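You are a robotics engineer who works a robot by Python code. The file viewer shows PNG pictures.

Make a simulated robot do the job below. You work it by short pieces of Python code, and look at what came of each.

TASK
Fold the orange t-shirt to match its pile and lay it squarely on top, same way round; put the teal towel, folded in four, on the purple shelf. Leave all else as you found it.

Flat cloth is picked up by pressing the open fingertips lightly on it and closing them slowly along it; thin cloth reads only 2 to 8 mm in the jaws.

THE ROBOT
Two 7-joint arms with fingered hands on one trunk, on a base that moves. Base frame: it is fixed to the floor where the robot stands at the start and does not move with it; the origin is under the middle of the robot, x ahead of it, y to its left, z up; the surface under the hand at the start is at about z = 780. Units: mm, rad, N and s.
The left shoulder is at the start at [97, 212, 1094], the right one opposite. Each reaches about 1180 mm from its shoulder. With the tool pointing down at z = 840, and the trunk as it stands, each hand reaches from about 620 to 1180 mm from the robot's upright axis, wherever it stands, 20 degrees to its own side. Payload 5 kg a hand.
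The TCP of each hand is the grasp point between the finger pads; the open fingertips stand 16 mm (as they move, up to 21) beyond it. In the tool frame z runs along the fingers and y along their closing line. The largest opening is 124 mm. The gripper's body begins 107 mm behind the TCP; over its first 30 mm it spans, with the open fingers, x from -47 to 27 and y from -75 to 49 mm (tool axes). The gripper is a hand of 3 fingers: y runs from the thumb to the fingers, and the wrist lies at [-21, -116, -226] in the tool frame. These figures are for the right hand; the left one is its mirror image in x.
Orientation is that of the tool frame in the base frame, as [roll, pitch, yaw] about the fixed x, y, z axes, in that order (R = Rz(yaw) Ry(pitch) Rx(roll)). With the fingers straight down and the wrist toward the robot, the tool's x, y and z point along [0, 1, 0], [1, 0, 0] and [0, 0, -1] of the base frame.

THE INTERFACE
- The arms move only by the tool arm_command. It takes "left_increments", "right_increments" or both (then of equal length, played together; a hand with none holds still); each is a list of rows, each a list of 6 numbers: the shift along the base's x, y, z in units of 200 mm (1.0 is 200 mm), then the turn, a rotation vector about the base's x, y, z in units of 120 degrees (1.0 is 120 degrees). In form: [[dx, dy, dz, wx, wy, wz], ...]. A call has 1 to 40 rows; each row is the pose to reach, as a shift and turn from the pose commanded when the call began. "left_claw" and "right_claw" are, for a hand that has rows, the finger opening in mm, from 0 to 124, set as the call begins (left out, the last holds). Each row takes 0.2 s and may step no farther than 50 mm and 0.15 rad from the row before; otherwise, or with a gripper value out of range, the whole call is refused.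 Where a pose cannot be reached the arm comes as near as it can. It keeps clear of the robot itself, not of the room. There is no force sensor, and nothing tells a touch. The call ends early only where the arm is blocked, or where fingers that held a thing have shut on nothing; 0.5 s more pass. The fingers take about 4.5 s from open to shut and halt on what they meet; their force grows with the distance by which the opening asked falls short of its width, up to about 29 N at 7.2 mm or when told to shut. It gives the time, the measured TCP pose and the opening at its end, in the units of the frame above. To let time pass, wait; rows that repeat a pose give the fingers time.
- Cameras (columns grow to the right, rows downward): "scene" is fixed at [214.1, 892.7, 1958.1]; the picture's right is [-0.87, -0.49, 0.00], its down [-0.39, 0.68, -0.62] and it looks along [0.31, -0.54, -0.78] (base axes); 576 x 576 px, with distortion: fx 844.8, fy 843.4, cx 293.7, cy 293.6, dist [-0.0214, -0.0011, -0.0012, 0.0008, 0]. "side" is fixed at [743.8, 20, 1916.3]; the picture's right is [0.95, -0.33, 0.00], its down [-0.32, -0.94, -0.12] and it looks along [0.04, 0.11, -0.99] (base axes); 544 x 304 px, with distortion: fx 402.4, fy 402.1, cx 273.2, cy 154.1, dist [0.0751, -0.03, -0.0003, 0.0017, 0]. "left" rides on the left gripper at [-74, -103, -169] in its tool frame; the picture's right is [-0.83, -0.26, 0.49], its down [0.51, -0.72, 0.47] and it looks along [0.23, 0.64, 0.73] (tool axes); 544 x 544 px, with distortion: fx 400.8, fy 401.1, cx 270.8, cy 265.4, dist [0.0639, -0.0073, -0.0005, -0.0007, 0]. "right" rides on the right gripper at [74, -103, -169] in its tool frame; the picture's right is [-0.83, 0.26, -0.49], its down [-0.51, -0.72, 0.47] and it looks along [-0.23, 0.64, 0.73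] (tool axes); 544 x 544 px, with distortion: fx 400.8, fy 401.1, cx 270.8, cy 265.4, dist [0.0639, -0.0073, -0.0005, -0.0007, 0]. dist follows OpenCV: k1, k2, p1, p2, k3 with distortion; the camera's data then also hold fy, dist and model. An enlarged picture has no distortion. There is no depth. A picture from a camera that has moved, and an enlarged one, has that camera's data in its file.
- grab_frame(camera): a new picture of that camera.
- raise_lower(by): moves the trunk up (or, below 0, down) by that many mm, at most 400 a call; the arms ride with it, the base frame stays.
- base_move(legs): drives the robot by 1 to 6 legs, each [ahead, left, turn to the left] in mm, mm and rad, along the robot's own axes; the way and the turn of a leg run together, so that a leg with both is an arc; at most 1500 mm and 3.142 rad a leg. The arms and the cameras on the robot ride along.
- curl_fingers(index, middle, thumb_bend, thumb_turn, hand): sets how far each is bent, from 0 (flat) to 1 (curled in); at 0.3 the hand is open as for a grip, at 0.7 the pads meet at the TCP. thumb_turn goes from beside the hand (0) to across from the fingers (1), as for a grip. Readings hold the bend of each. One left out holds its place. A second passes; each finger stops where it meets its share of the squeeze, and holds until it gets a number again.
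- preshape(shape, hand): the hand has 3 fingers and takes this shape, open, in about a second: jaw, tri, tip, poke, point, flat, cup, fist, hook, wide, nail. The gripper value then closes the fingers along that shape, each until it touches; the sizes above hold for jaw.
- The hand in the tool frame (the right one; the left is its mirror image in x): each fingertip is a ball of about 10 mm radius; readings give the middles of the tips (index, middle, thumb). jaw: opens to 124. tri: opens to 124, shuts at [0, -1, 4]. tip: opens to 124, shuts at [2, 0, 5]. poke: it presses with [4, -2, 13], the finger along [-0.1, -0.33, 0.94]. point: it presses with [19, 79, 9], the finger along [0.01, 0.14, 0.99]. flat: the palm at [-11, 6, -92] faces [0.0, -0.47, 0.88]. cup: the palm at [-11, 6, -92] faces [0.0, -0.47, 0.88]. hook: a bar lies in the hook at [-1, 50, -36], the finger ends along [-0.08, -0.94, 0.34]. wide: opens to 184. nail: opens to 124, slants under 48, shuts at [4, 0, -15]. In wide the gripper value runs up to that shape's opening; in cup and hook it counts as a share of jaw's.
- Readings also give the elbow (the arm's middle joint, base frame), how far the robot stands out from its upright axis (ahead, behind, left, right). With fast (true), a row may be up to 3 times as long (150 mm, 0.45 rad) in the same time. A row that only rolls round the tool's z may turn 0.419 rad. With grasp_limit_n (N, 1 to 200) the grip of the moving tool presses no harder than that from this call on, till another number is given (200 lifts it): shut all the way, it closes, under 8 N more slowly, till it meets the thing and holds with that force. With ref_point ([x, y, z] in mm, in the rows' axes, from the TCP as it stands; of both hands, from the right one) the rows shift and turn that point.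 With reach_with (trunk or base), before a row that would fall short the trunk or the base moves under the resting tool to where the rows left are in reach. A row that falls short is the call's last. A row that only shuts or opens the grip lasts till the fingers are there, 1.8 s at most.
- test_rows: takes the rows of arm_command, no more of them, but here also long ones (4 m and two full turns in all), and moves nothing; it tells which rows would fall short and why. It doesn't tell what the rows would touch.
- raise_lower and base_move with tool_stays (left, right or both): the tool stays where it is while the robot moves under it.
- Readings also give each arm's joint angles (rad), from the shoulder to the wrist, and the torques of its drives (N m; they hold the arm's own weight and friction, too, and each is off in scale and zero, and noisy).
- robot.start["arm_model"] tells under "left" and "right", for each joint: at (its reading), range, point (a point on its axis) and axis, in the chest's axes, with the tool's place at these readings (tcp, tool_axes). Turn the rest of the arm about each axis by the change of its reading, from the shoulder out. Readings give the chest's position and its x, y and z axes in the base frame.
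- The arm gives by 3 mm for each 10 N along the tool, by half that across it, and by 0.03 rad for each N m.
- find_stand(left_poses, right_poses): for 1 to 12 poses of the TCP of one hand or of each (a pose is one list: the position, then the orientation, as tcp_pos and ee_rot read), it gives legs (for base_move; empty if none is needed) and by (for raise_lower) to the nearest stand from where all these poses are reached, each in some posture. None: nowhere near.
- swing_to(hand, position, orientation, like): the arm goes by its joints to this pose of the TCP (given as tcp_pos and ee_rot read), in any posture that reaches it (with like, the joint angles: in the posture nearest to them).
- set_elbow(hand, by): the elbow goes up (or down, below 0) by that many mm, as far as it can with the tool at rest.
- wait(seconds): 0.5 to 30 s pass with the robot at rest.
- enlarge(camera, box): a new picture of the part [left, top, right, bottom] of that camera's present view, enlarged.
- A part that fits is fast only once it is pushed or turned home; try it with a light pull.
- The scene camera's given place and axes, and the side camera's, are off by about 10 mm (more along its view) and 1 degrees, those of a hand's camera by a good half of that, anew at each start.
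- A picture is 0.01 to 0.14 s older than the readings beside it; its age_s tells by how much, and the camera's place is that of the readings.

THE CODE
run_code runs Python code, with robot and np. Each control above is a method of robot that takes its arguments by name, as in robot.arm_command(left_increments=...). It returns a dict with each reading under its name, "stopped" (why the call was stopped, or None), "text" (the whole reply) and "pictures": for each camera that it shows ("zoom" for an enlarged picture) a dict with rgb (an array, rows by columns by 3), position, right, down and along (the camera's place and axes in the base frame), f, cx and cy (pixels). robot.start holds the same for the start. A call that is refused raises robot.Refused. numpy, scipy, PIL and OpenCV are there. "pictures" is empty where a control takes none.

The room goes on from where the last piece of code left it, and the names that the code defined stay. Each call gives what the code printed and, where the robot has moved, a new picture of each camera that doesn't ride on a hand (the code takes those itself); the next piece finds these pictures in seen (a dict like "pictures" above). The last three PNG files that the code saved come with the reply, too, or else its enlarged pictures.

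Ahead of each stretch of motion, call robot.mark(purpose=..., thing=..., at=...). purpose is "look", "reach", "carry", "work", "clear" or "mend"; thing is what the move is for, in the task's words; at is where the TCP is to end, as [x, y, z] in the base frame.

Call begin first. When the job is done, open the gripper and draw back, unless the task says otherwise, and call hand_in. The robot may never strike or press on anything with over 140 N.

Request:
begin()

```text
The code runs in /workdir/runs/start0.
time_s: 0.0
left_tcp_pos: [413.2, 515.9, 958.1]
left_ee_rot: [-3.135, -0.001, 1.571]
left_gripper_width: 123.8
left_shape: jaw
left_bend: [0.3, 0.3, 0.3, 0.97]
left_fingertips: [[-9.2, 70.4, 4.3], [15.7, 71.5, 4.7], [-0.1, -72.7, 1.5]]
left_joint angles: [0.051, 0.99, 1.225, 2.421, 1.412, -1.688, 0.293]
left_joint torques: [4.76, 26.72, 15.17, -0.2, -0.77, 1.15, 0.71]
left_elbow: [-19.9, 629.9, 890.9]
right_tcp_pos: [686.6, 31.2, 979.6]
right_ee_rot: [3.135, -0.004, 1.566]
right_gripper_width: 123.8
right_shape: jaw
right_bend: [0.3, 0.3, 0.3, 0.97]
right_fingertips: [[9.2, 71.3, 4.2], [-16.1, 72.0, 5.7], [0.4, -72.4, 2.4]]
right_joint angles: [2.231, 0.527, -1.356, 2.068, 1.049, -1.712, 1.45]
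right_joint torques: [54.86, -2.56, 17.89, -3.25, -1.3, 1.06, 0.35]
right_elbow: [528.0, -422.0, 1117.0]
trunk travel left (down, up): [-283.0, 281.0]
robot x, y, heading: [-1.3, -0.7, 0.006]
stands out: [780.0, 300.0, 710.0, 500.0]
chest position: [80.9, -0.0, 1105.8]
chest axes: [[0.8112, -0.0001, -0.5847], [0.0001, 1.0, 0.0], [0.5847, 0.0, 0.8112]]
at 0 s; pictures: scene, side
```

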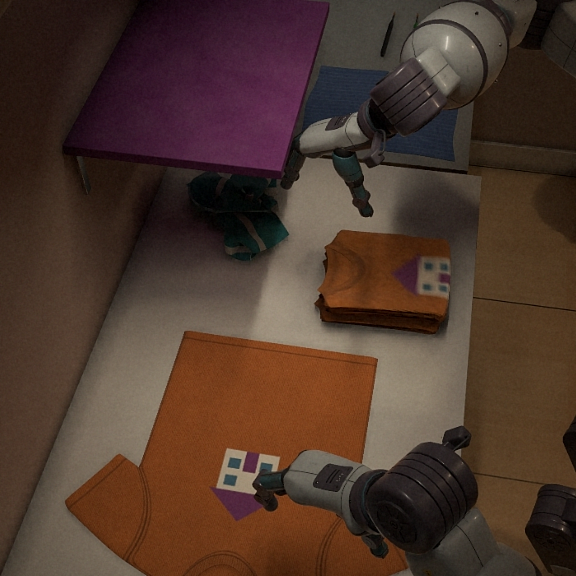

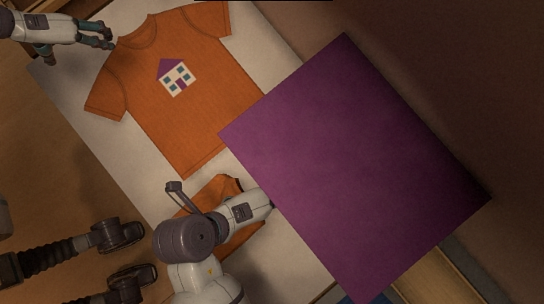

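```python
import numpy as np, cv2, json, os
from PIL import Image
print(robot.start.keys())
print(robot.start['text'])
for k,v in robot.start['pictures'].items():
    print(k,{a:b for a,b in v.items() if a!='rgb'})
print(robot.start['arm_model'])
P={}
for c in ['left','right','scene','side']:
    r=robot.grab_frame(camera=c)
    P[c]=r['pictures'][c]
    print(c,{a:b for a,b in P[c].items() if a!='rgb'})
def save(name,img,s=1,gain=1.0):
    im=np.clip(img.astype(float)*gain,0,255).astype(np.uint8)
    im=Image.fromarray(im)
    if s!=1: im=im.resize((int(im.width*s),int(im.height*s)),Image.LANCZOS)
    im.save(name)
save('l.png',P['left']['rgb'],1.5,1.4);save('r.png',P['right']['rgb'],1.5,1.4);save('s.png',P['scene']['rgb'],2,1.5)
```

```text
dict_keys(['stopped', 'text', 'time_s', 'left_tcp_pos', 'left_ee_rot', 'left_gripper_width', 'left_shape', 'left_bend', 'left_fingertips', 'left_joint angles', 'left_joint torques', 'left_elbow', 'right_tcp_pos', 'right_ee_rot', 'right_gripper_width', 'right_shape', 'right_bend', 'right_fingertips', 'right_joint angles', 'right_joint torques', 'right_elbow', 'trunk travel left (down, up)', 'robot x, y, heading', 'stands out', 'chest position', 'chest axes', 'pictures', 'arm_model'])
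time_s: 0.0
left_tcp_pos: [413.2, 515.9, 958.1]
left_ee_rot: [-3.135, -0.001, 1.571]
left_gripper_width: 123.8
left_shape: jaw
left_bend: [0.3, 0.3, 0.3, 0.97]
left_fingertips: [[-9.2, 70.4, 4.3], [15.7, 71.5, 4.7], [-0.1, -72.7, 1.5]]
left_joint angles: [0.051, 0.99, 1.225, 2.421, 1.412, -1.688, 0.293]
left_joint torques: [4.76, 26.72, 15.17, -0.2, -0.77, 1.15, 0.71]
left_elbow: [-19.9, 629.9, 890.9]
right_tcp_pos: [686.6, 31.2, 979.6]
right_ee_rot: [3.135, -0.004, 1.566]
right_gripper_width: 123.8
right_shape: jaw
right_bend: [0.3, 0.3, 0.3, 0.97]
right_fingertips: [[9.2, 71.3, 4.2], [-16.1, 72.0, 5.7], [0.4, -72.4, 2.4]]
right_joint angles: [2.231, 0.527, -1.356, 2.068, 1.049, -1.712, 1.45]
right_joint torques: [54.86, -2.56, 17.89, -3.25, -1.3, 1.06, 0.35]
right_elbow: [528.0, -422.0, 1117.0]
trunk travel left (down, up): [-283.0, 281.0]
robot x, y, heading: [-1.3, -0.7, 0.006]
stands out: [780.0, 300.0, 710.0, 500.0]
chest position: [80.9, -0.0, 1105.8]
chest axes: [[0.8112, -0.0001, -0.5847], [0.0001, 1.0, 0.0], [0.5847, 0.0, 0.8112]]
scene {'position': array([ 214.1,  892.7, 1958.1]), 'right': array([-0.8702, -0.4927,  0.    ]), 'down': array([-0.3855,  0.6808, -0.6229]), 'along': array([ 0.3069, -0.542 , -0.7823]), 'f': 844.8, 'cx': 293.7, 'cy': 293.6, 'fy': 843.4, 'dist': array([-0.0214, -0.0011, -0.0012,  0.0008,  0.    ]), 'model': 'radial', 'age_s': 0.026}
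right {'position': array([ 583.6,  105.4, 1146.8]), 'right': array([ 0.254 , -0.8325,  0.4923]), 'down': array([-0.7207, -0.5024, -0.4776]), 'along': array([ 0.645 , -0.2336, -0.7277]), 'f': 400.8, 'cx': 270.8, 'cy': 265.4, 'fy': 401.1, 'dist': array([ 0.0639, -0.0073, -0.0005, -0.0007,  0.    ]), 'model': 'radial', 'age_s': 0.031}
left {'position': array([ 311.5,  441.1, 1127.2]), 'right': array([-0.2648, -0.8308, -0.4894]), 'down': array([-0.7247,  0.5063, -0.4674]), 'along': array([ 0.6361,  0.2309, -0.7362]), 'f': 400.8, 'cx': 270.8, 'cy': 265.4, 'fy': 401.1, 'dist': array([ 0.0639, -0.0073, -0.0005, -0.0007,  0.    ]), 'model': 'radial', 'age_s': 0.053}
side {'position': array([ 743.8,   20. , 1916.3]), 'right': array([ 0.9454, -0.3259,  0.    ]), 'down': array([-0.3237, -0.939 , -0.1162]), 'along': array([ 0.0379,  0.1098, -0.9932]), 'f': 402.4, 'cx': 273.2, 'cy': 154.1, 'fy': 402.1, 'dist': array([ 0.0751, -0.03  , -0.0003,  0.0017,  0.    ]), 'model': 'radial', 'age_s': 0.057}
{'left': {'at': [0.05027, 0.98978, 1.22592, 2.42025, 1.41127, -1.68808, 0.29391], 'range': [[-1.15192, 2.96706], [-0.40143, 2.56563], [-2.56563, 2.56563], [0.03491, 2.51327], [-2.86234, 2.86234], [-2.00713, 2.00713], [-3.00197, 3.00197]], 'point': [[20.0, 127.9, 0.0], [20.0, 211.7, 0.0], [24.0, 331.7, -78.7], [43.9, 630.2, -233.4], [77.5, 623.4, -91.7], [130.4, 537.3, 191.1], [182.8, 537.3, 174.5]], 'axis': [[0.0, -1.0, 0.0], [0.9987, 0.0, 0.0502], [-0.0276, -0.8359, 0.5481], [0.9541, -0.1855, -0.235], [-0.1762, 0.2867, -0.9417], [-0.0875, -0.9574, -0.2751], [-0.9531, 0.0002, 0.3026]], 'slides': [False, False, False, False, False, False, False], 'tcp': [355.4, 515.9, 74.3], 'tool_axes': [[-0.0001, 1.0, -0.001], [0.8153, 0.0007, 0.5791], [0.5791, -0.0007, -0.8153]]}, 'right': {'at': [2.23018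, 0.52761, -1.35647, 2.06891, 1.04929, -1.71287, 1.45037], 'range': [[-1.15192, 2.96706], [-0.40143, 2.56563], [-2.56563, 2.56563], [0.03491, 2.51327], [-2.86234, 2.86234], [-2.00713, 2.00713], [-3.00197, 3.00197]], 'point': [[20.0, -128.0, 0.0], [20.0, -211.7, 0.0], [118.0, -284.0, 76.0], [356.0, -422.3, 270.1], [368.0, -284.9, 317.4], [338.2, 10.0, 365.3], [390.8, 10.0, 349.4]], 'axis': [[0.0, -1.0, 0.0], [0.6126, 0.0, -0.7904], [0.6829, -0.5035, 0.5293], [-0.6832, -0.1838, 0.7067], [-0.0991, 0.9822, 0.1596], [0.287, -0.1254, 0.9497], [0.9572, -0.0004, -0.2893]], 'slides': [False, False, False, False, False, False, False], 'tcp': [564.8, 31.5, 251.7], 'tool_axes': [[0.002, 1.0, 0.005], [0.8071, -0.0045, 0.5904], [0.5904, 0.0029, -0.8071]]}}
left {'position': array([ 311.5,  441.1, 1127.2]), 'right': array([-0.2648, -0.8308, -0.4894]), 'down': array([-0.7247,  0.5063, -0.4674]), 'along': array([ 0.6361,  0.2309, -0.7362]), 'f': 400.8, 'cx': 270.8, 'cy': 265.4, 'fy': 401.1, 'dist': array([ 0.0639, -0.0073, -0.0005, -0.0007,  0.    ]), 'model': 'radial', 'age_s': 0.053}
right {'position': array([ 583.6,  105.4, 1146.8]), 'right': array([ 0.254 , -0.8325,  0.4923]), 'down': array([-0.7207, -0.5024, -0.4776]), 'along': array([ 0.645 , -0.2336, -0.7277]), 'f': 400.8, 'cx': 270.8, 'cy': 265.4, 'fy': 401.1, 'dist': array([ 0.0639, -0.0073, -0.0005, -0.0007,  0.    ]), 'model': 'radial', 'age_s': 0.031}
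scene {'position': array([ 214.1,  892.7, 1958.1]), 'right': array([-0.8702, -0.4927,  0.    ]), 'down': array([-0.3855,  0.6808, -0.6229]), 'along': array([ 0.3069, -0.542 , -0.7823]), 'f': 844.8, 'cx': 293.7, 'cy': 293.6, 'fy': 843.4, 'dist': array([-0.0214, -0.0011, -0.0012,  0.0008,  0.    ]), 'model': 'radial', 'age_s': 0.026}
side {'position': array([ 743.8,   20. , 1916.3]), 'right': array([ 0.9454, -0.3259,  0.    ]), 'down': array([-0.3237, -0.939 , -0.1162]), 'along': array([ 0.0379,  0.1098, -0.9932]), 'f': 402.4, 'cx': 273.2, 'cy': 154.1, 'fy': 402.1, 'dist': array([ 0.0751, -0.03  , -0.0003,  0.0017,  0.    ]), 'model': 'radial', 'age_s': 0.057}
at 0 s; pictures: l.png, r.png, s.png
```

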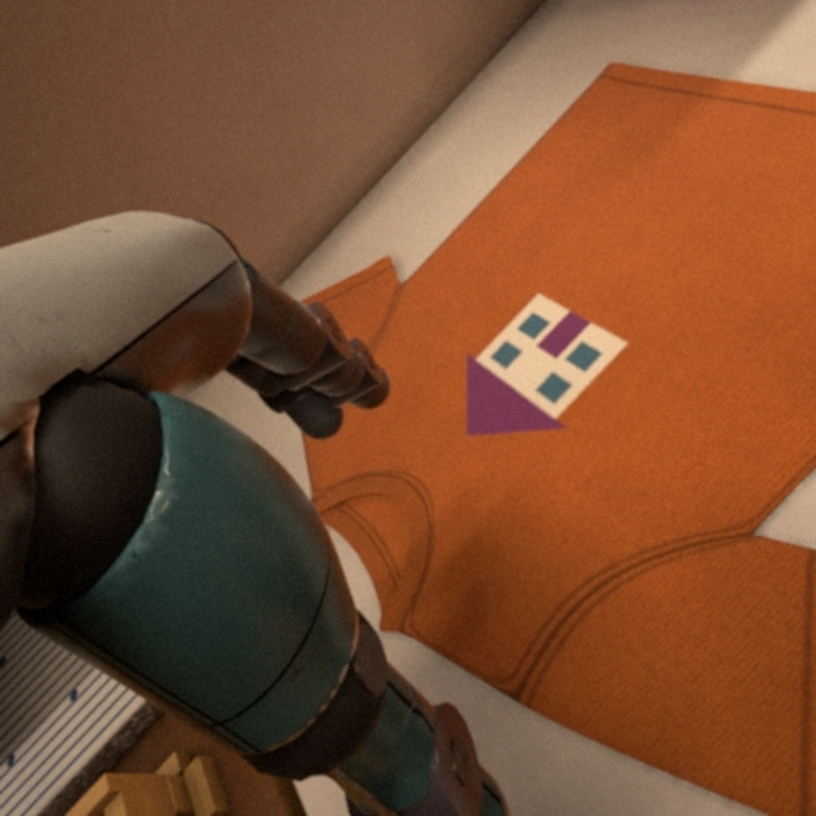

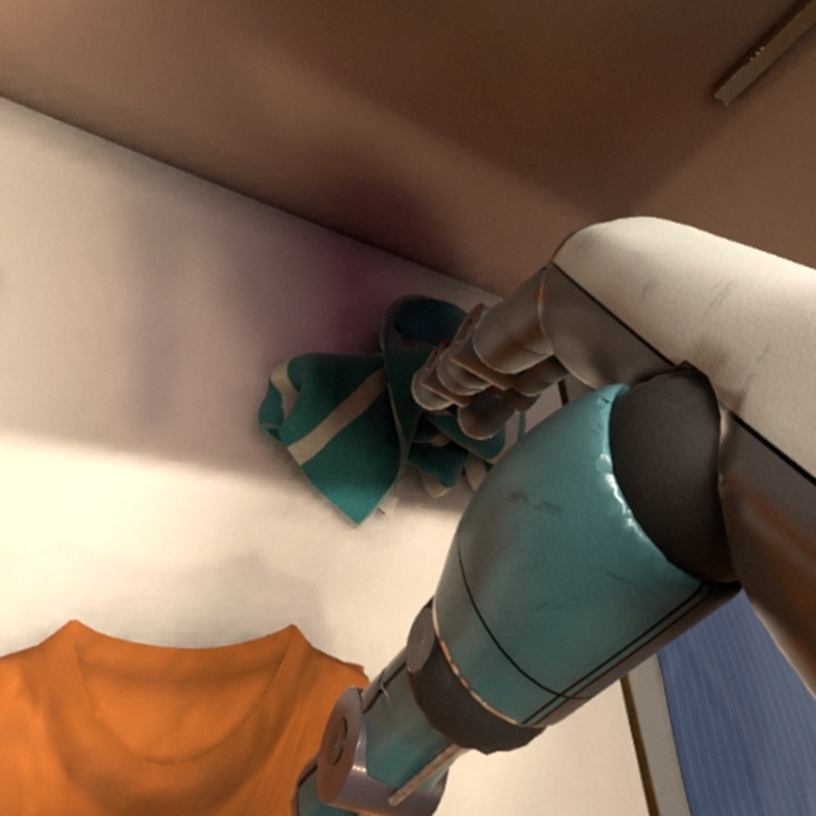

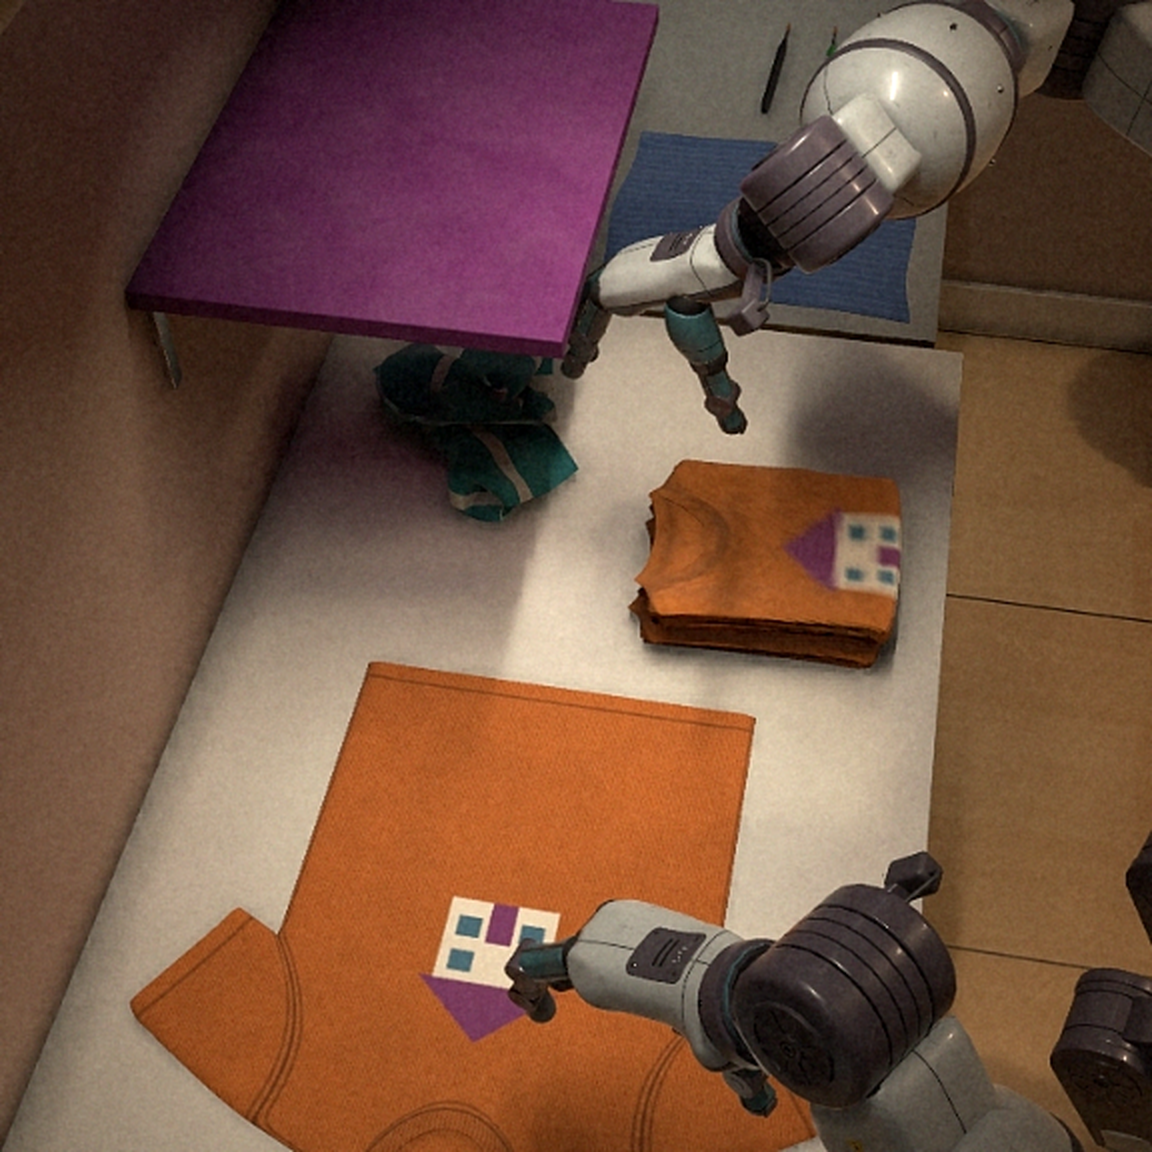

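```python
from scipy.spatial.transform import Rotation as Rot
def KD(p):
    K=np.array([[p['f'],0,p['cx']],[0,p.get('fy',p['f']),p['cy']],[0,0,1.]])
    d=np.array(p['dist'],float) if p.get('dist') is not None else np.zeros(5)
    return K,d
def Rc(p): return np.array([p['right'],p['down'],p['along']],float)
def proj(p,X):
    X=np.asarray(X,float).reshape(-1,3)
    Xc=(X-p['position'])@Rc(p).T
    K,d=KD(p)
    x=Xc[:,0]/Xc[:,2];y=Xc[:,1]/Xc[:,2];r2=x*x+y*y
    rad=1+d[0]*r2+d[1]*r2*r2+d[4]*r2**3
    xd=x*rad+2*d[2]*x*y+d[3]*(r2+2*x*x); yd=y*rad+d[2]*(r2+2*y*y)+2*d[3]*x*y
    uv=np.stack([K[0,0]*xd+K[0,2],K[1,1]*yd+K[1,2]],1)
    uv[(Xc[:,2]<=0)|(r2>2)]=-1000
    return uv
def ray(p,uv):
    K,d=KD(p)
    n=cv2.undistortPoints(np.array(uv,float).reshape(-1,1,2),K,d).reshape(-1,2)
    v=np.c_[n,np.ones(len(n))]@Rc(p)
    return v/np.linalg.norm(v,axis=1,keepdims=True)
def bp(p,uv,z=780):
    v=ray(p,uv); t=(z-p['position'][2])/v[:,2]
    return p['position']+v*t[:,None]
def tri(obs):
    A=np.zeros((3,3));b=np.zeros(3);L=[]
    for p,uv in obs:
        v=ray(p,uv)[0];M=np.eye(3)-np.outer(v,v);A+=M;b+=M@p['position'];L.append((M,p['position']))
    X=np.linalg.solve(A,b)
    return X,[round(float(np.linalg.norm(M@(X-o))),1) for M,o in L]
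def ortho(p,z=780,xr=(100,1300),yr=(-400,1000),s=0.8,gain=1.5,grid=100,name=None,pts=None):
    # picture: up = +x, left = +y
    H=int((xr[1]-xr[0])*s);W=int((yr[1]-yr[0])*s)
    ii,jj=np.mgrid[0:H,0:W]
    X=np.stack([xr[1]-ii/s,yr[1]-jj/s,np.full(ii.shape,z)],-1).reshape(-1,3)
    uv=proj(p,X).reshape(H,W,2).astype(np.float32)
    im=cv2.remap(p['rgb'],uv[...,0],uv[...,1],cv2.INTER_CUBIC)
    im=np.clip(im.astype(float)*gain,0,255).astype(np.uint8)
    if grid:
        ov=im.copy()
        for x in range(int(np.ceil(xr[0]/grid)*grid),xr[1],grid):
            i=int((xr[1]-x)*s);cv2.line(ov,(0,i),(W,i),(255,255,255),1);cv2.putText(im,str(x),(2,i-2),0,0.4,(255,255,0),1);cv2.putText(ov,str(x),(2,i-2),0,0.4,(255,255,0),1)
        for y in range(int(np.ceil(yr[0]/grid)*grid),yr[1],grid):
            j=int((yr[1]-y)*s);cv2.line(ov,(j,0),(j,H),(255,255,255),1);cv2.putText(im,str(y),(j+2,12),0,0.4,(255,255,0),1);cv2.putText(ov,str(y),(j+2,12),0,0.4,(255,255,0),1)
        im=cv2.addWeighted(im,0.75,ov,0.25,0)
    if pts is not None:
        for q in pts: cv2.circle(im,(int((yr[1]-q[1])*s),int((xr[1]-q[0])*s)),3,(0,255,0),-1)
    if name: Image.fromarray(im).save(name)
    return im
ortho(P['scene'],name='o1.png');ortho(P['side'],name='o2.png')
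save('sd.png',P['side']['rgb'],2.5,1.5)
```

```text
at 0 s; pictures: o1.png, o2.png, sd.png
```

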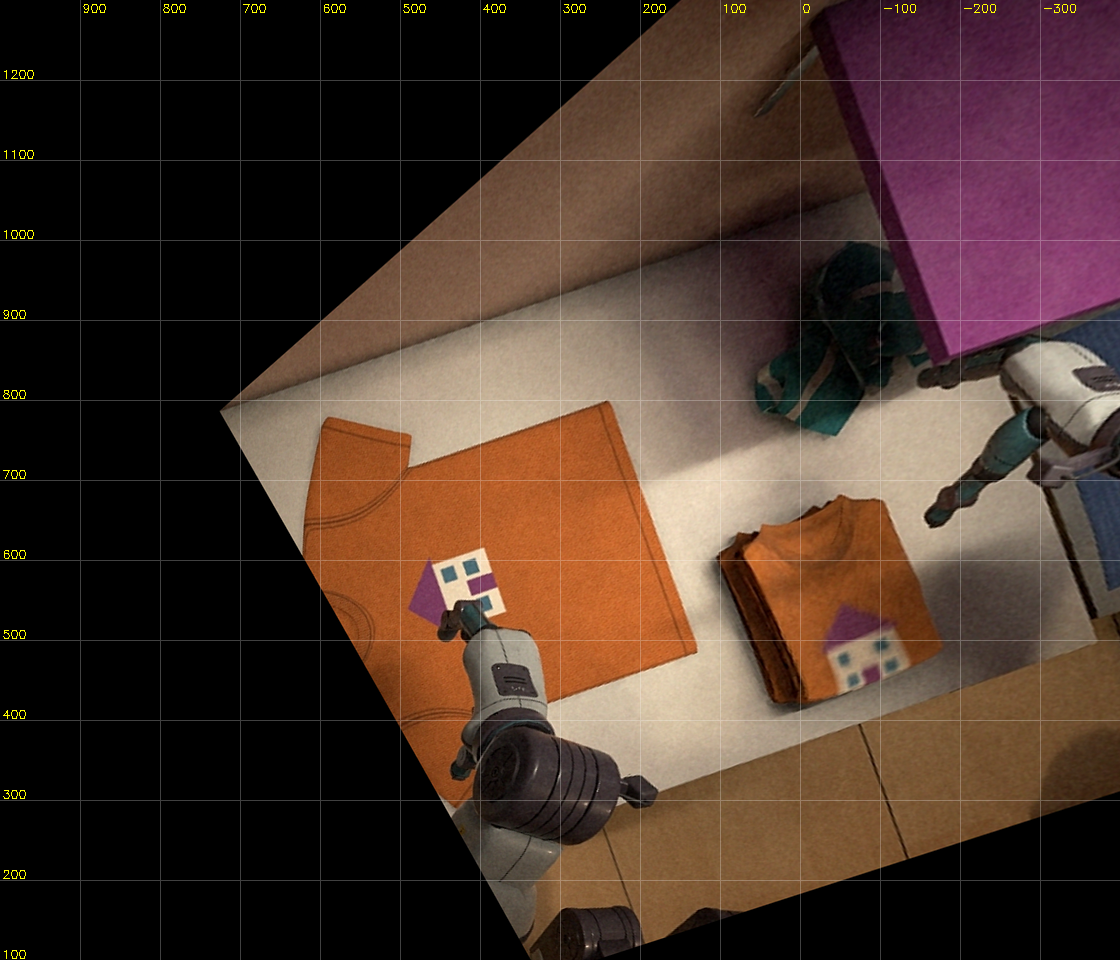

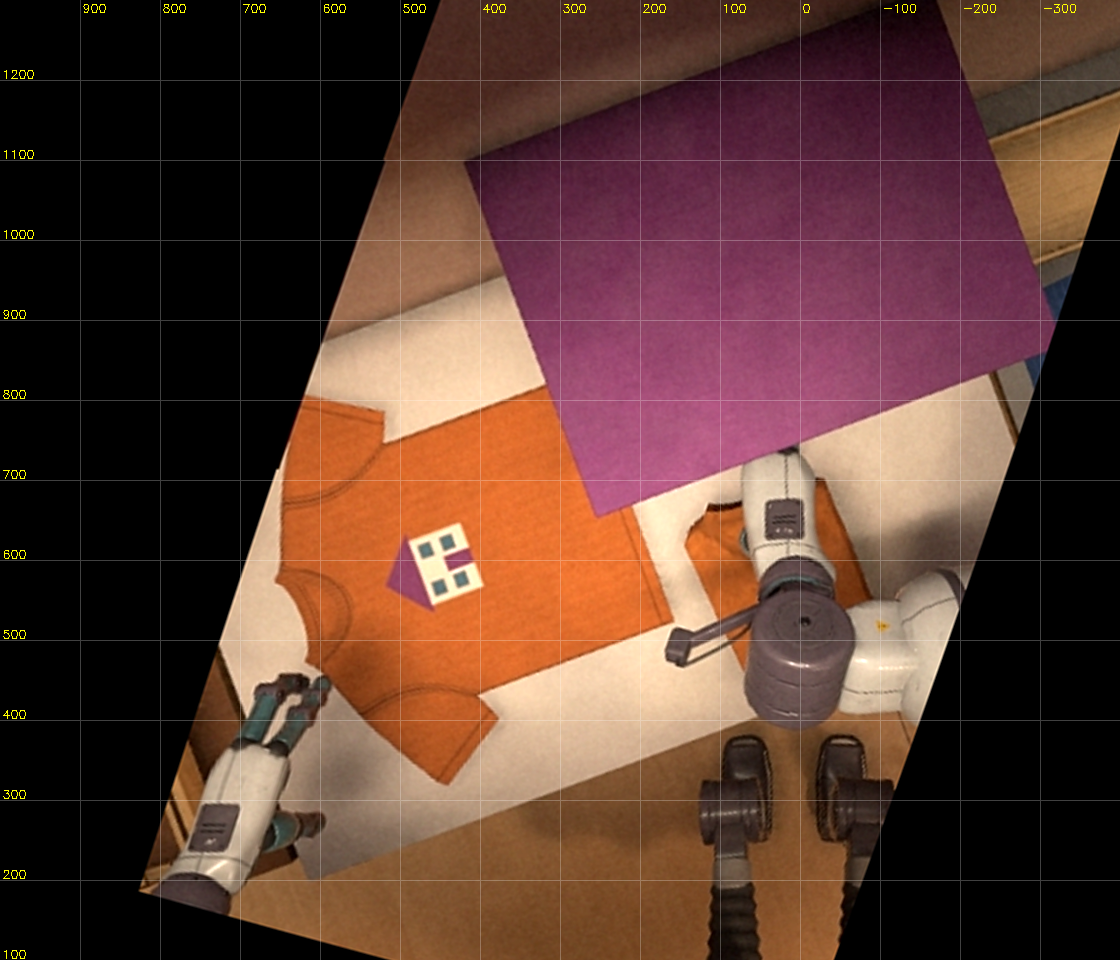

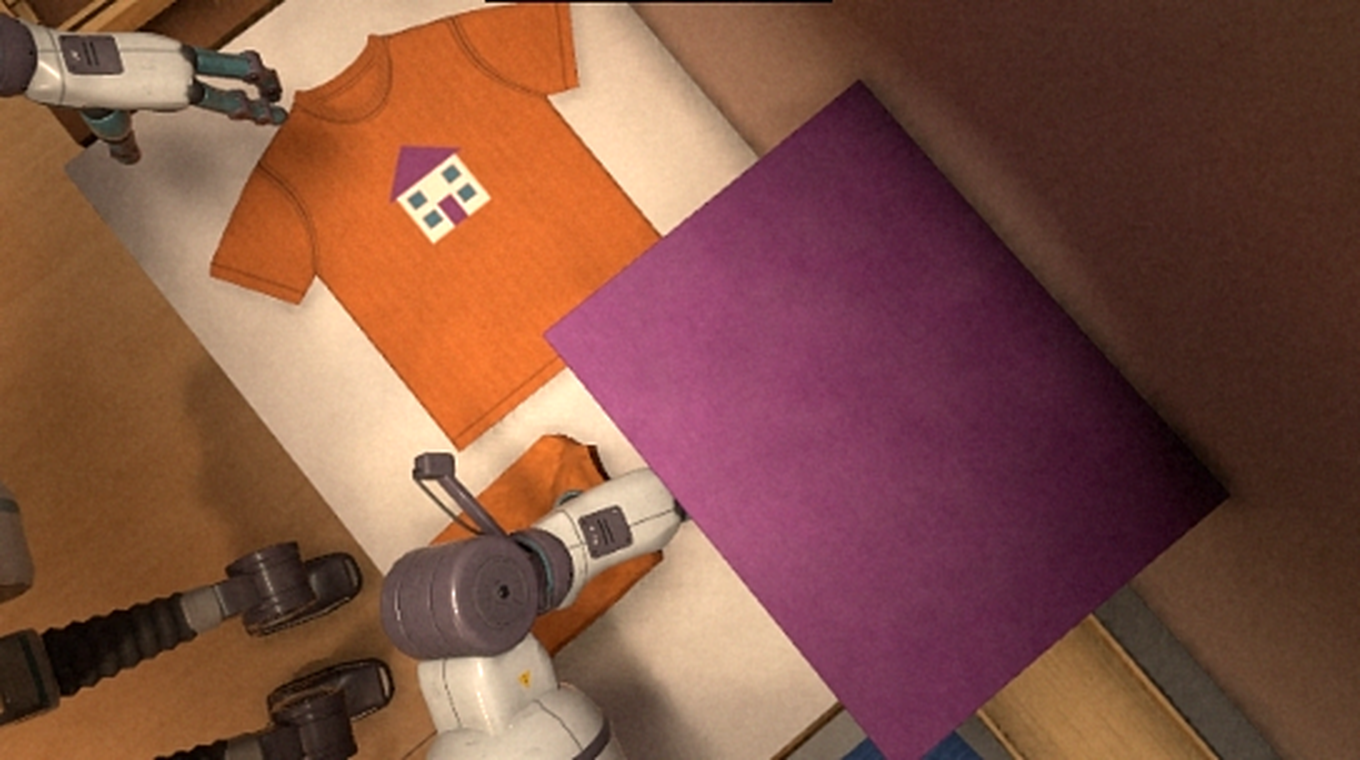

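```python
def zoom(cam,box,name=None,gain=1.5,s=1):
    r=robot.enlarge(camera=cam,box=box); p=r['pictures']['zoom']
    if name: save(name,p['rgb'],s,gain)
    return p
Z1=zoom('scene',[300,205,470,360],'z1.png',1.7,1.5)
print(Z1['rgb'].shape,{a:b for a,b in Z1.items() if a!='rgb'})
Z2=zoom('scene',[175,155,305,275],'z2.png',3,1.5)
Z3=zoom('right',[150,170,380,400],'z3.png',2.2,1.5)
```

```text
(576, 576, 3) {'position': array([ 214.1,  892.7, 1958.1]), 'right': array([-0.8702, -0.4927,  0.    ]), 'down': array([-0.3855,  0.6808, -0.6229]), 'along': array([ 0.3069, -0.542 , -0.7823]), 'f': 2860.3, 'cx': -21.4, 'cy': 325.3, 'age_s': 0.026}
at 0 s; pictures: z1.png, z2.png, z3.png
```

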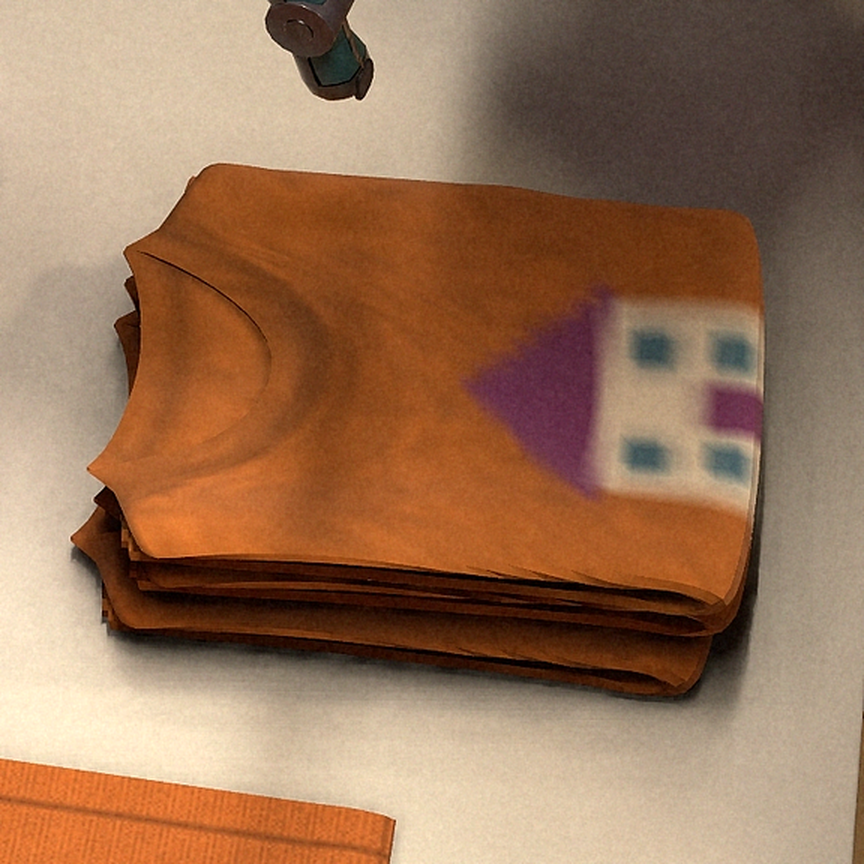

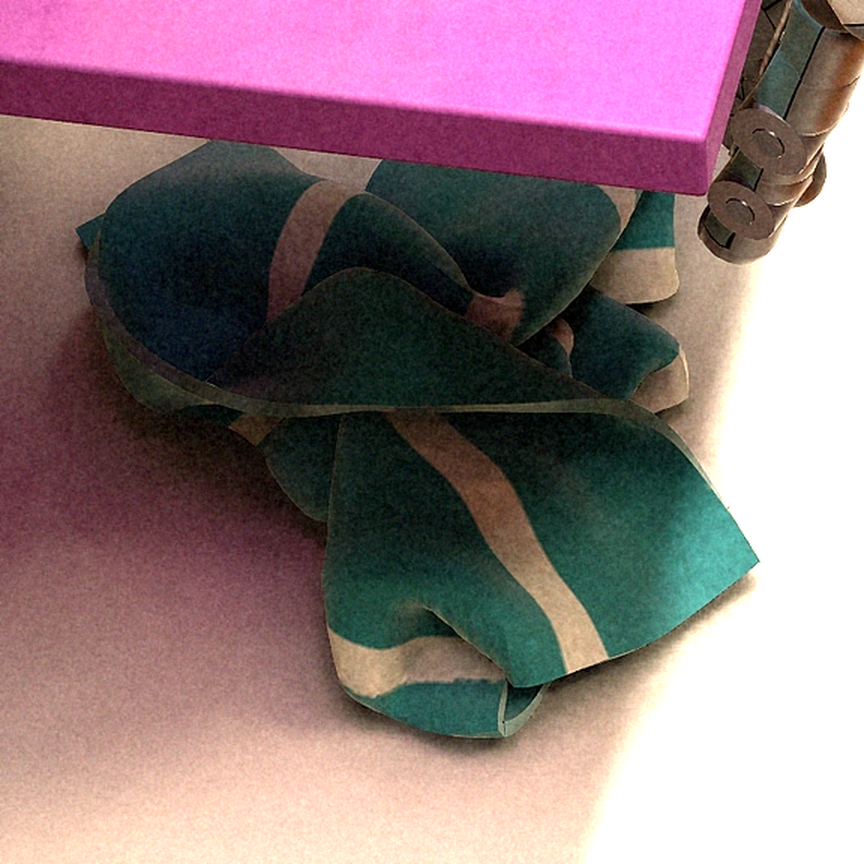

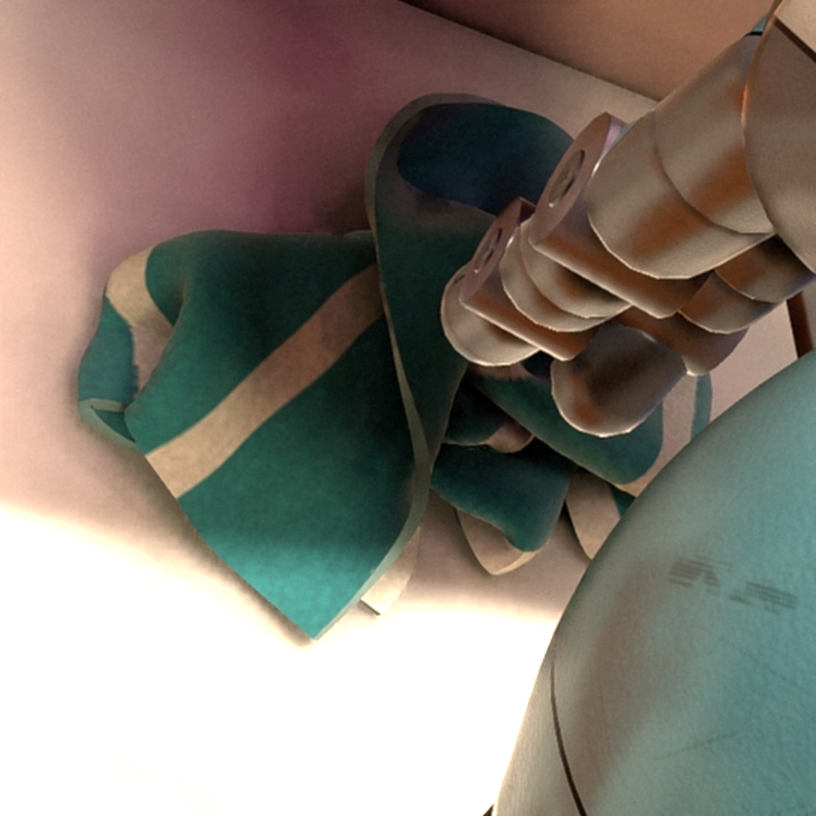

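```python
Z4=zoom('side',[70,0,270,200],'z4.png',1.5,2.5)
Z5=zoom('left',[150,260,400,510],'z5.png',1.5,1.5)
Z6=zoom('scene',[50,310,316,576],'z6.png',1.5,1.5)
for z in (Z4,Z5,Z6): print(z['rgb'].shape,z['f'],z['cx'],z['cy'])
```

```text
(307, 544, 3) 623.8 418.1 236.0
(544, 544, 3) 877.6 262.7 15.7
(576, 576, 3) 1814.4 527.3 -35.4
at 0 s; pictures: z4.png, z5.png, z6.png
```

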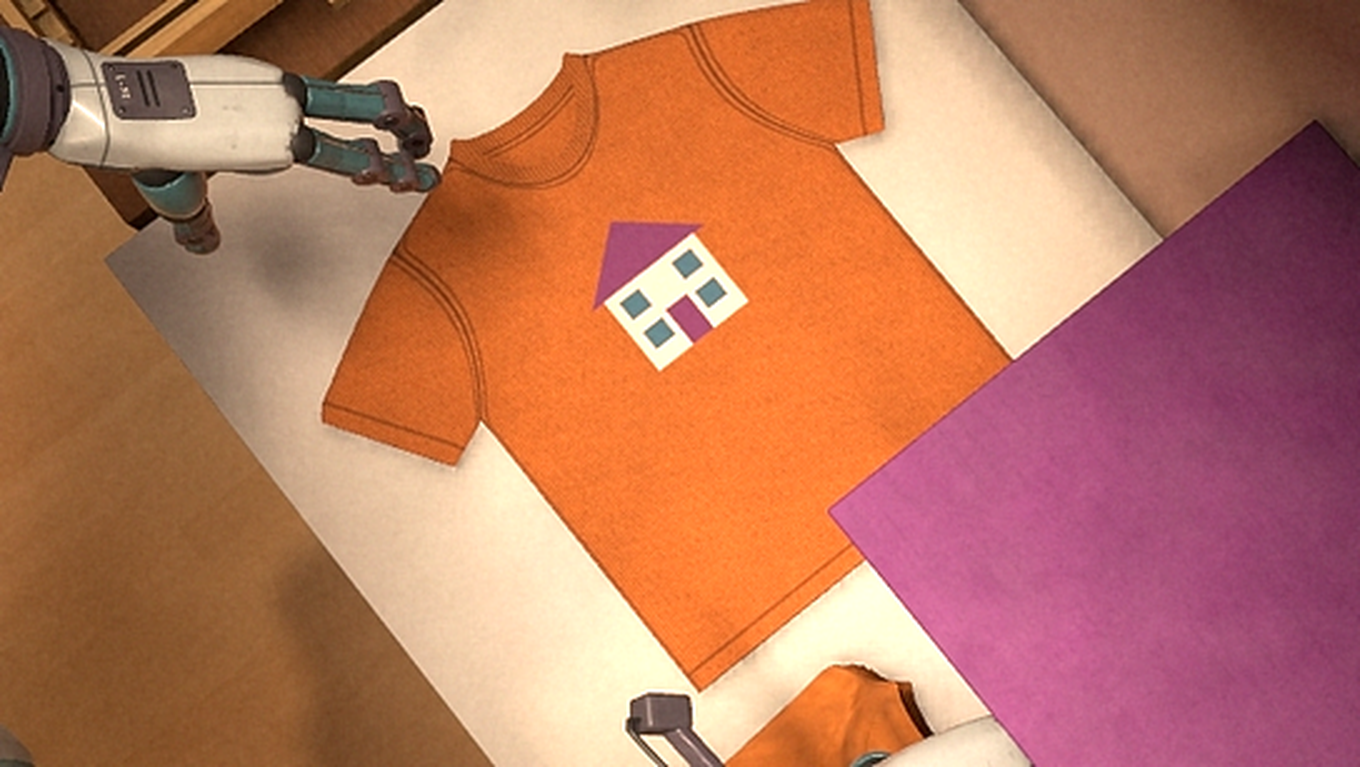

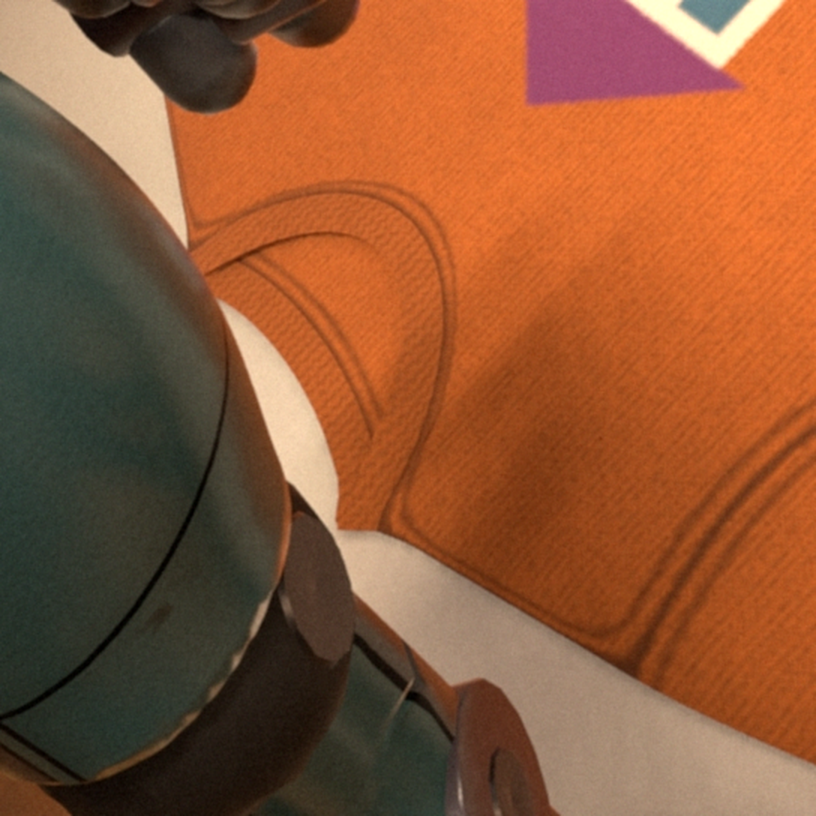

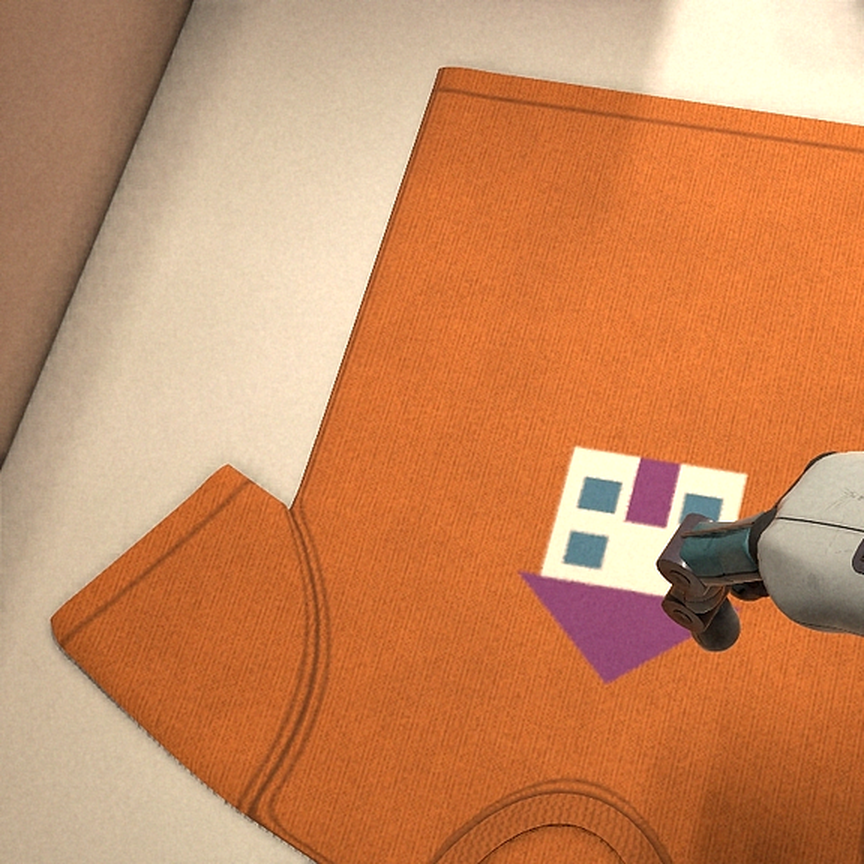

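```python
from scipy.optimize import least_squares
def U(uv,s): return (np.array(uv,float)+0.5)/s-0.5
OBS=[]
def add(cam,p,s,d):
    for k,uv in d.items(): OBS.append((cam,p,k,U(uv,s)))
add('scene',Z6,1.5,dict(hemF=(441,68),pitF=(291,510),slLF=(228,464),slUF=(51,622),hbF=(575,447),hbN=(746,474),roof=(607,683),eF=(520,572)))
add('scene',P['scene'],2,dict(hemN=(755,717),shFL=(563,343),shBL=(127,290)))
add('scene',Z2,1.5,dict(tc=(760,563),ts1=(567,673),ts2=(608,657)))
add('scene',Z1,1.5,dict(pc1=(88,469),pc2=(124,250)))
add('side',Z4,2.5,dict(pitF=(835,145),slLF=(885,131),hbF=(748,300),hbN=(660,371),roof=(611,222),eF=(703,226),eN=(593,310),pitN=(483,422),slLN=(457,466),slUN=(322,420),hemN=(700,691),colN=(451,141),colF=(567,54),shFL=(829,512),shBL=(1316,120),tabFL=(105,260)))
add('left',P['left'],1.5,dict(hemF=(611,64),slLF=(389,257),pitF=(401,284),hbF=(540,293),hbN=(628,343),roof=(467,435),eF=(468,353),eN=(567,427),pitN=(755,534),colN=(383,630)))
add('right',Z3,1.5,dict(tc=(316,640),ts1=(146,456),ts2=(178,498)))
add('right',P['right'],1.5,dict(pc1=(76,620),pc2=(294,624)))
flat=['hemF','pitF','slLF','slUF','hbF','hbN','roof','eF','hemN','eN','pitN','slLN','slUN','colN','colF','tabFL']
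cams=['scene','side','left','right']
def corr(p,c):
    # c: shift (camera axes) and turn (camera axes)
    q=dict(p);R=Rc(p);q['position']=p['position']+c[:3]@R
    R2=Rot.from_rotvec(c[3:]).as_matrix().T@R
    q['right'],q['down'],q['along']=R2
    return q
def BA(OBS,flat,known={},zs=3,zt0=783):
    names=sorted({o[2] for o in OBS})
    X0=[]
    for n in names:
        ob=[(o[1],o[3]) for o in OBS if o[2]==n]
        X0.append(known[n][0] if n in known else bp(ob[0][0],ob[0][1],783)[0] if (n in flat or len(ob)<2) else tri(ob)[0])
    x0=np.r_[np.zeros(24),zt0,np.ravel(X0)]
    sig={'scene':[8,8,14,.012,.012,.012],'side':[8,8,14,.012,.012,.012],'left':[5,5,7,.007,.007,.007],'right':[5,5,7,.007,.007,.007]}
    def res(x):
        C={c:x[6*i:6*i+6] for i,c in enumerate(cams)};zt=x[24];X=dict(zip(names,x[25:].reshape(-1,3)))
        r=[]
        for c,p,k,uv in OBS: r+=list((proj(corr(p,C[c]),X[k])[0]-uv)/(0.7*max(1,p['f']/900)))
        for c in cams: r+=list(C[c]/np.array(sig[c]))
        r.append((zt-zt0)/zs)
        for n in names:
            if n in flat: r.append((X[n][2]-zt)/1.0)
            if n in known: r+=list((X[n]-known[n][0])/known[n][1])
        return np.array(r)
    s=least_squares(res,x0,x_scale='jac')
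    x=s.x
    return {c:x[6*i:6*i+6] for i,c in enumerate(cams)},x[24],dict(zip(names,x[25:].reshape(-1,3))),s
C,zt,X,s=BA(OBS,flat)
np.set_printoptions(precision=3,suppress=True,linewidth=150)
print(C,zt,s.cost)
for k,v in X.items(): print(k,v.round(1))
print(np.abs(s.fun[:2*len(OBS)]).max())
def Rm(rpy): return Rot.from_euler('xyz',rpy).as_matrix()
st=robot.start
def tips(st,h): return np.array(st[h+'_tcp_pos'])+np.array(st[h+'_fingertips'])@Rm(st[h+'_ee_rot']).T
def overlay(p,pts,name,s=1.5,gain=1.6,r=10):
    im=np.clip(p['rgb']*gain,0,255).astype(np.uint8); im=cv2.resize(im,None,fx=s,fy=s,interpolation=cv2.INTER_CUBIC)
    for q in pts:
        uv=(proj(p,q)[0]+.5)*s-.5; d=(q-p['position'])@p['along']
        if d>0 and abs(uv).max()<5000: cv2.circle(im,tuple(int(round(a)) for a in uv),max(1,int(r*p['f']*s/d)),(0,255,0),1)
    Image.fromarray(im).save(name)
T=np.r_[tips(st,'left'),tips(st,'right')]
overlay(corr(P['scene'],C['scene']),T,'a.png',2)
overlay(corr(Z4,C['side']),T,'b.png',2.5)
overlay(corr(P['left'],C['left']),T,'c.png',1.5)
```

```text
{'scene': array([-3.056,  3.044, -6.001, -0.003, -0.021, -0.006]), 'side': array([-3.672,  2.787, -3.591, -0.005, -0.008,  0.005]), 'left': array([-0.263, -2.996,  3.478,  0.003,  0.001, -0.   ]), 'right': array([-0.529,  1.874, -1.532, -0.001, -0.001, -0.001])} 783.0637816782512 9.714639363805436
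colF [562.6 652.2 783.1]
colN [458.6 614.7 783.1]
eF [619.9 488.7 783.2]
eN [521.7 452.8 783.4]
hbF [633.6 421.3 783.2]
hbN [554.9 392.6 783.2]
hemF [819.6 268.4 782.8]
hemN [508.8 154.6 783.1]
pc1 [647.2 113.7 836.6]
pc2 [683.5  22.6 837. ]
pitF [732.8 516.1 782.3]
pitN [417.  400.  782.6]
roof [555.1 514.4 783.3]
shBL [ 971.5  284.3 1151.8]
shFL [ 672.4  174.9 1150.2]
slLF [772.7 514.2 783.4]
slLN [390.2 373.8 783.1]
slUF [794.1 618.9 783.1]
slUN [305.  440.5 783.1]
tabFL [184.4 613.4 783.1]
tc [774.7  -6.9 791.3]
ts1 [795.9  61.1 799.5]
ts2 [791.6  47.1 795.1]
1.3303603080574282
at 0 s; pictures: a.png, b.png, c.png
```

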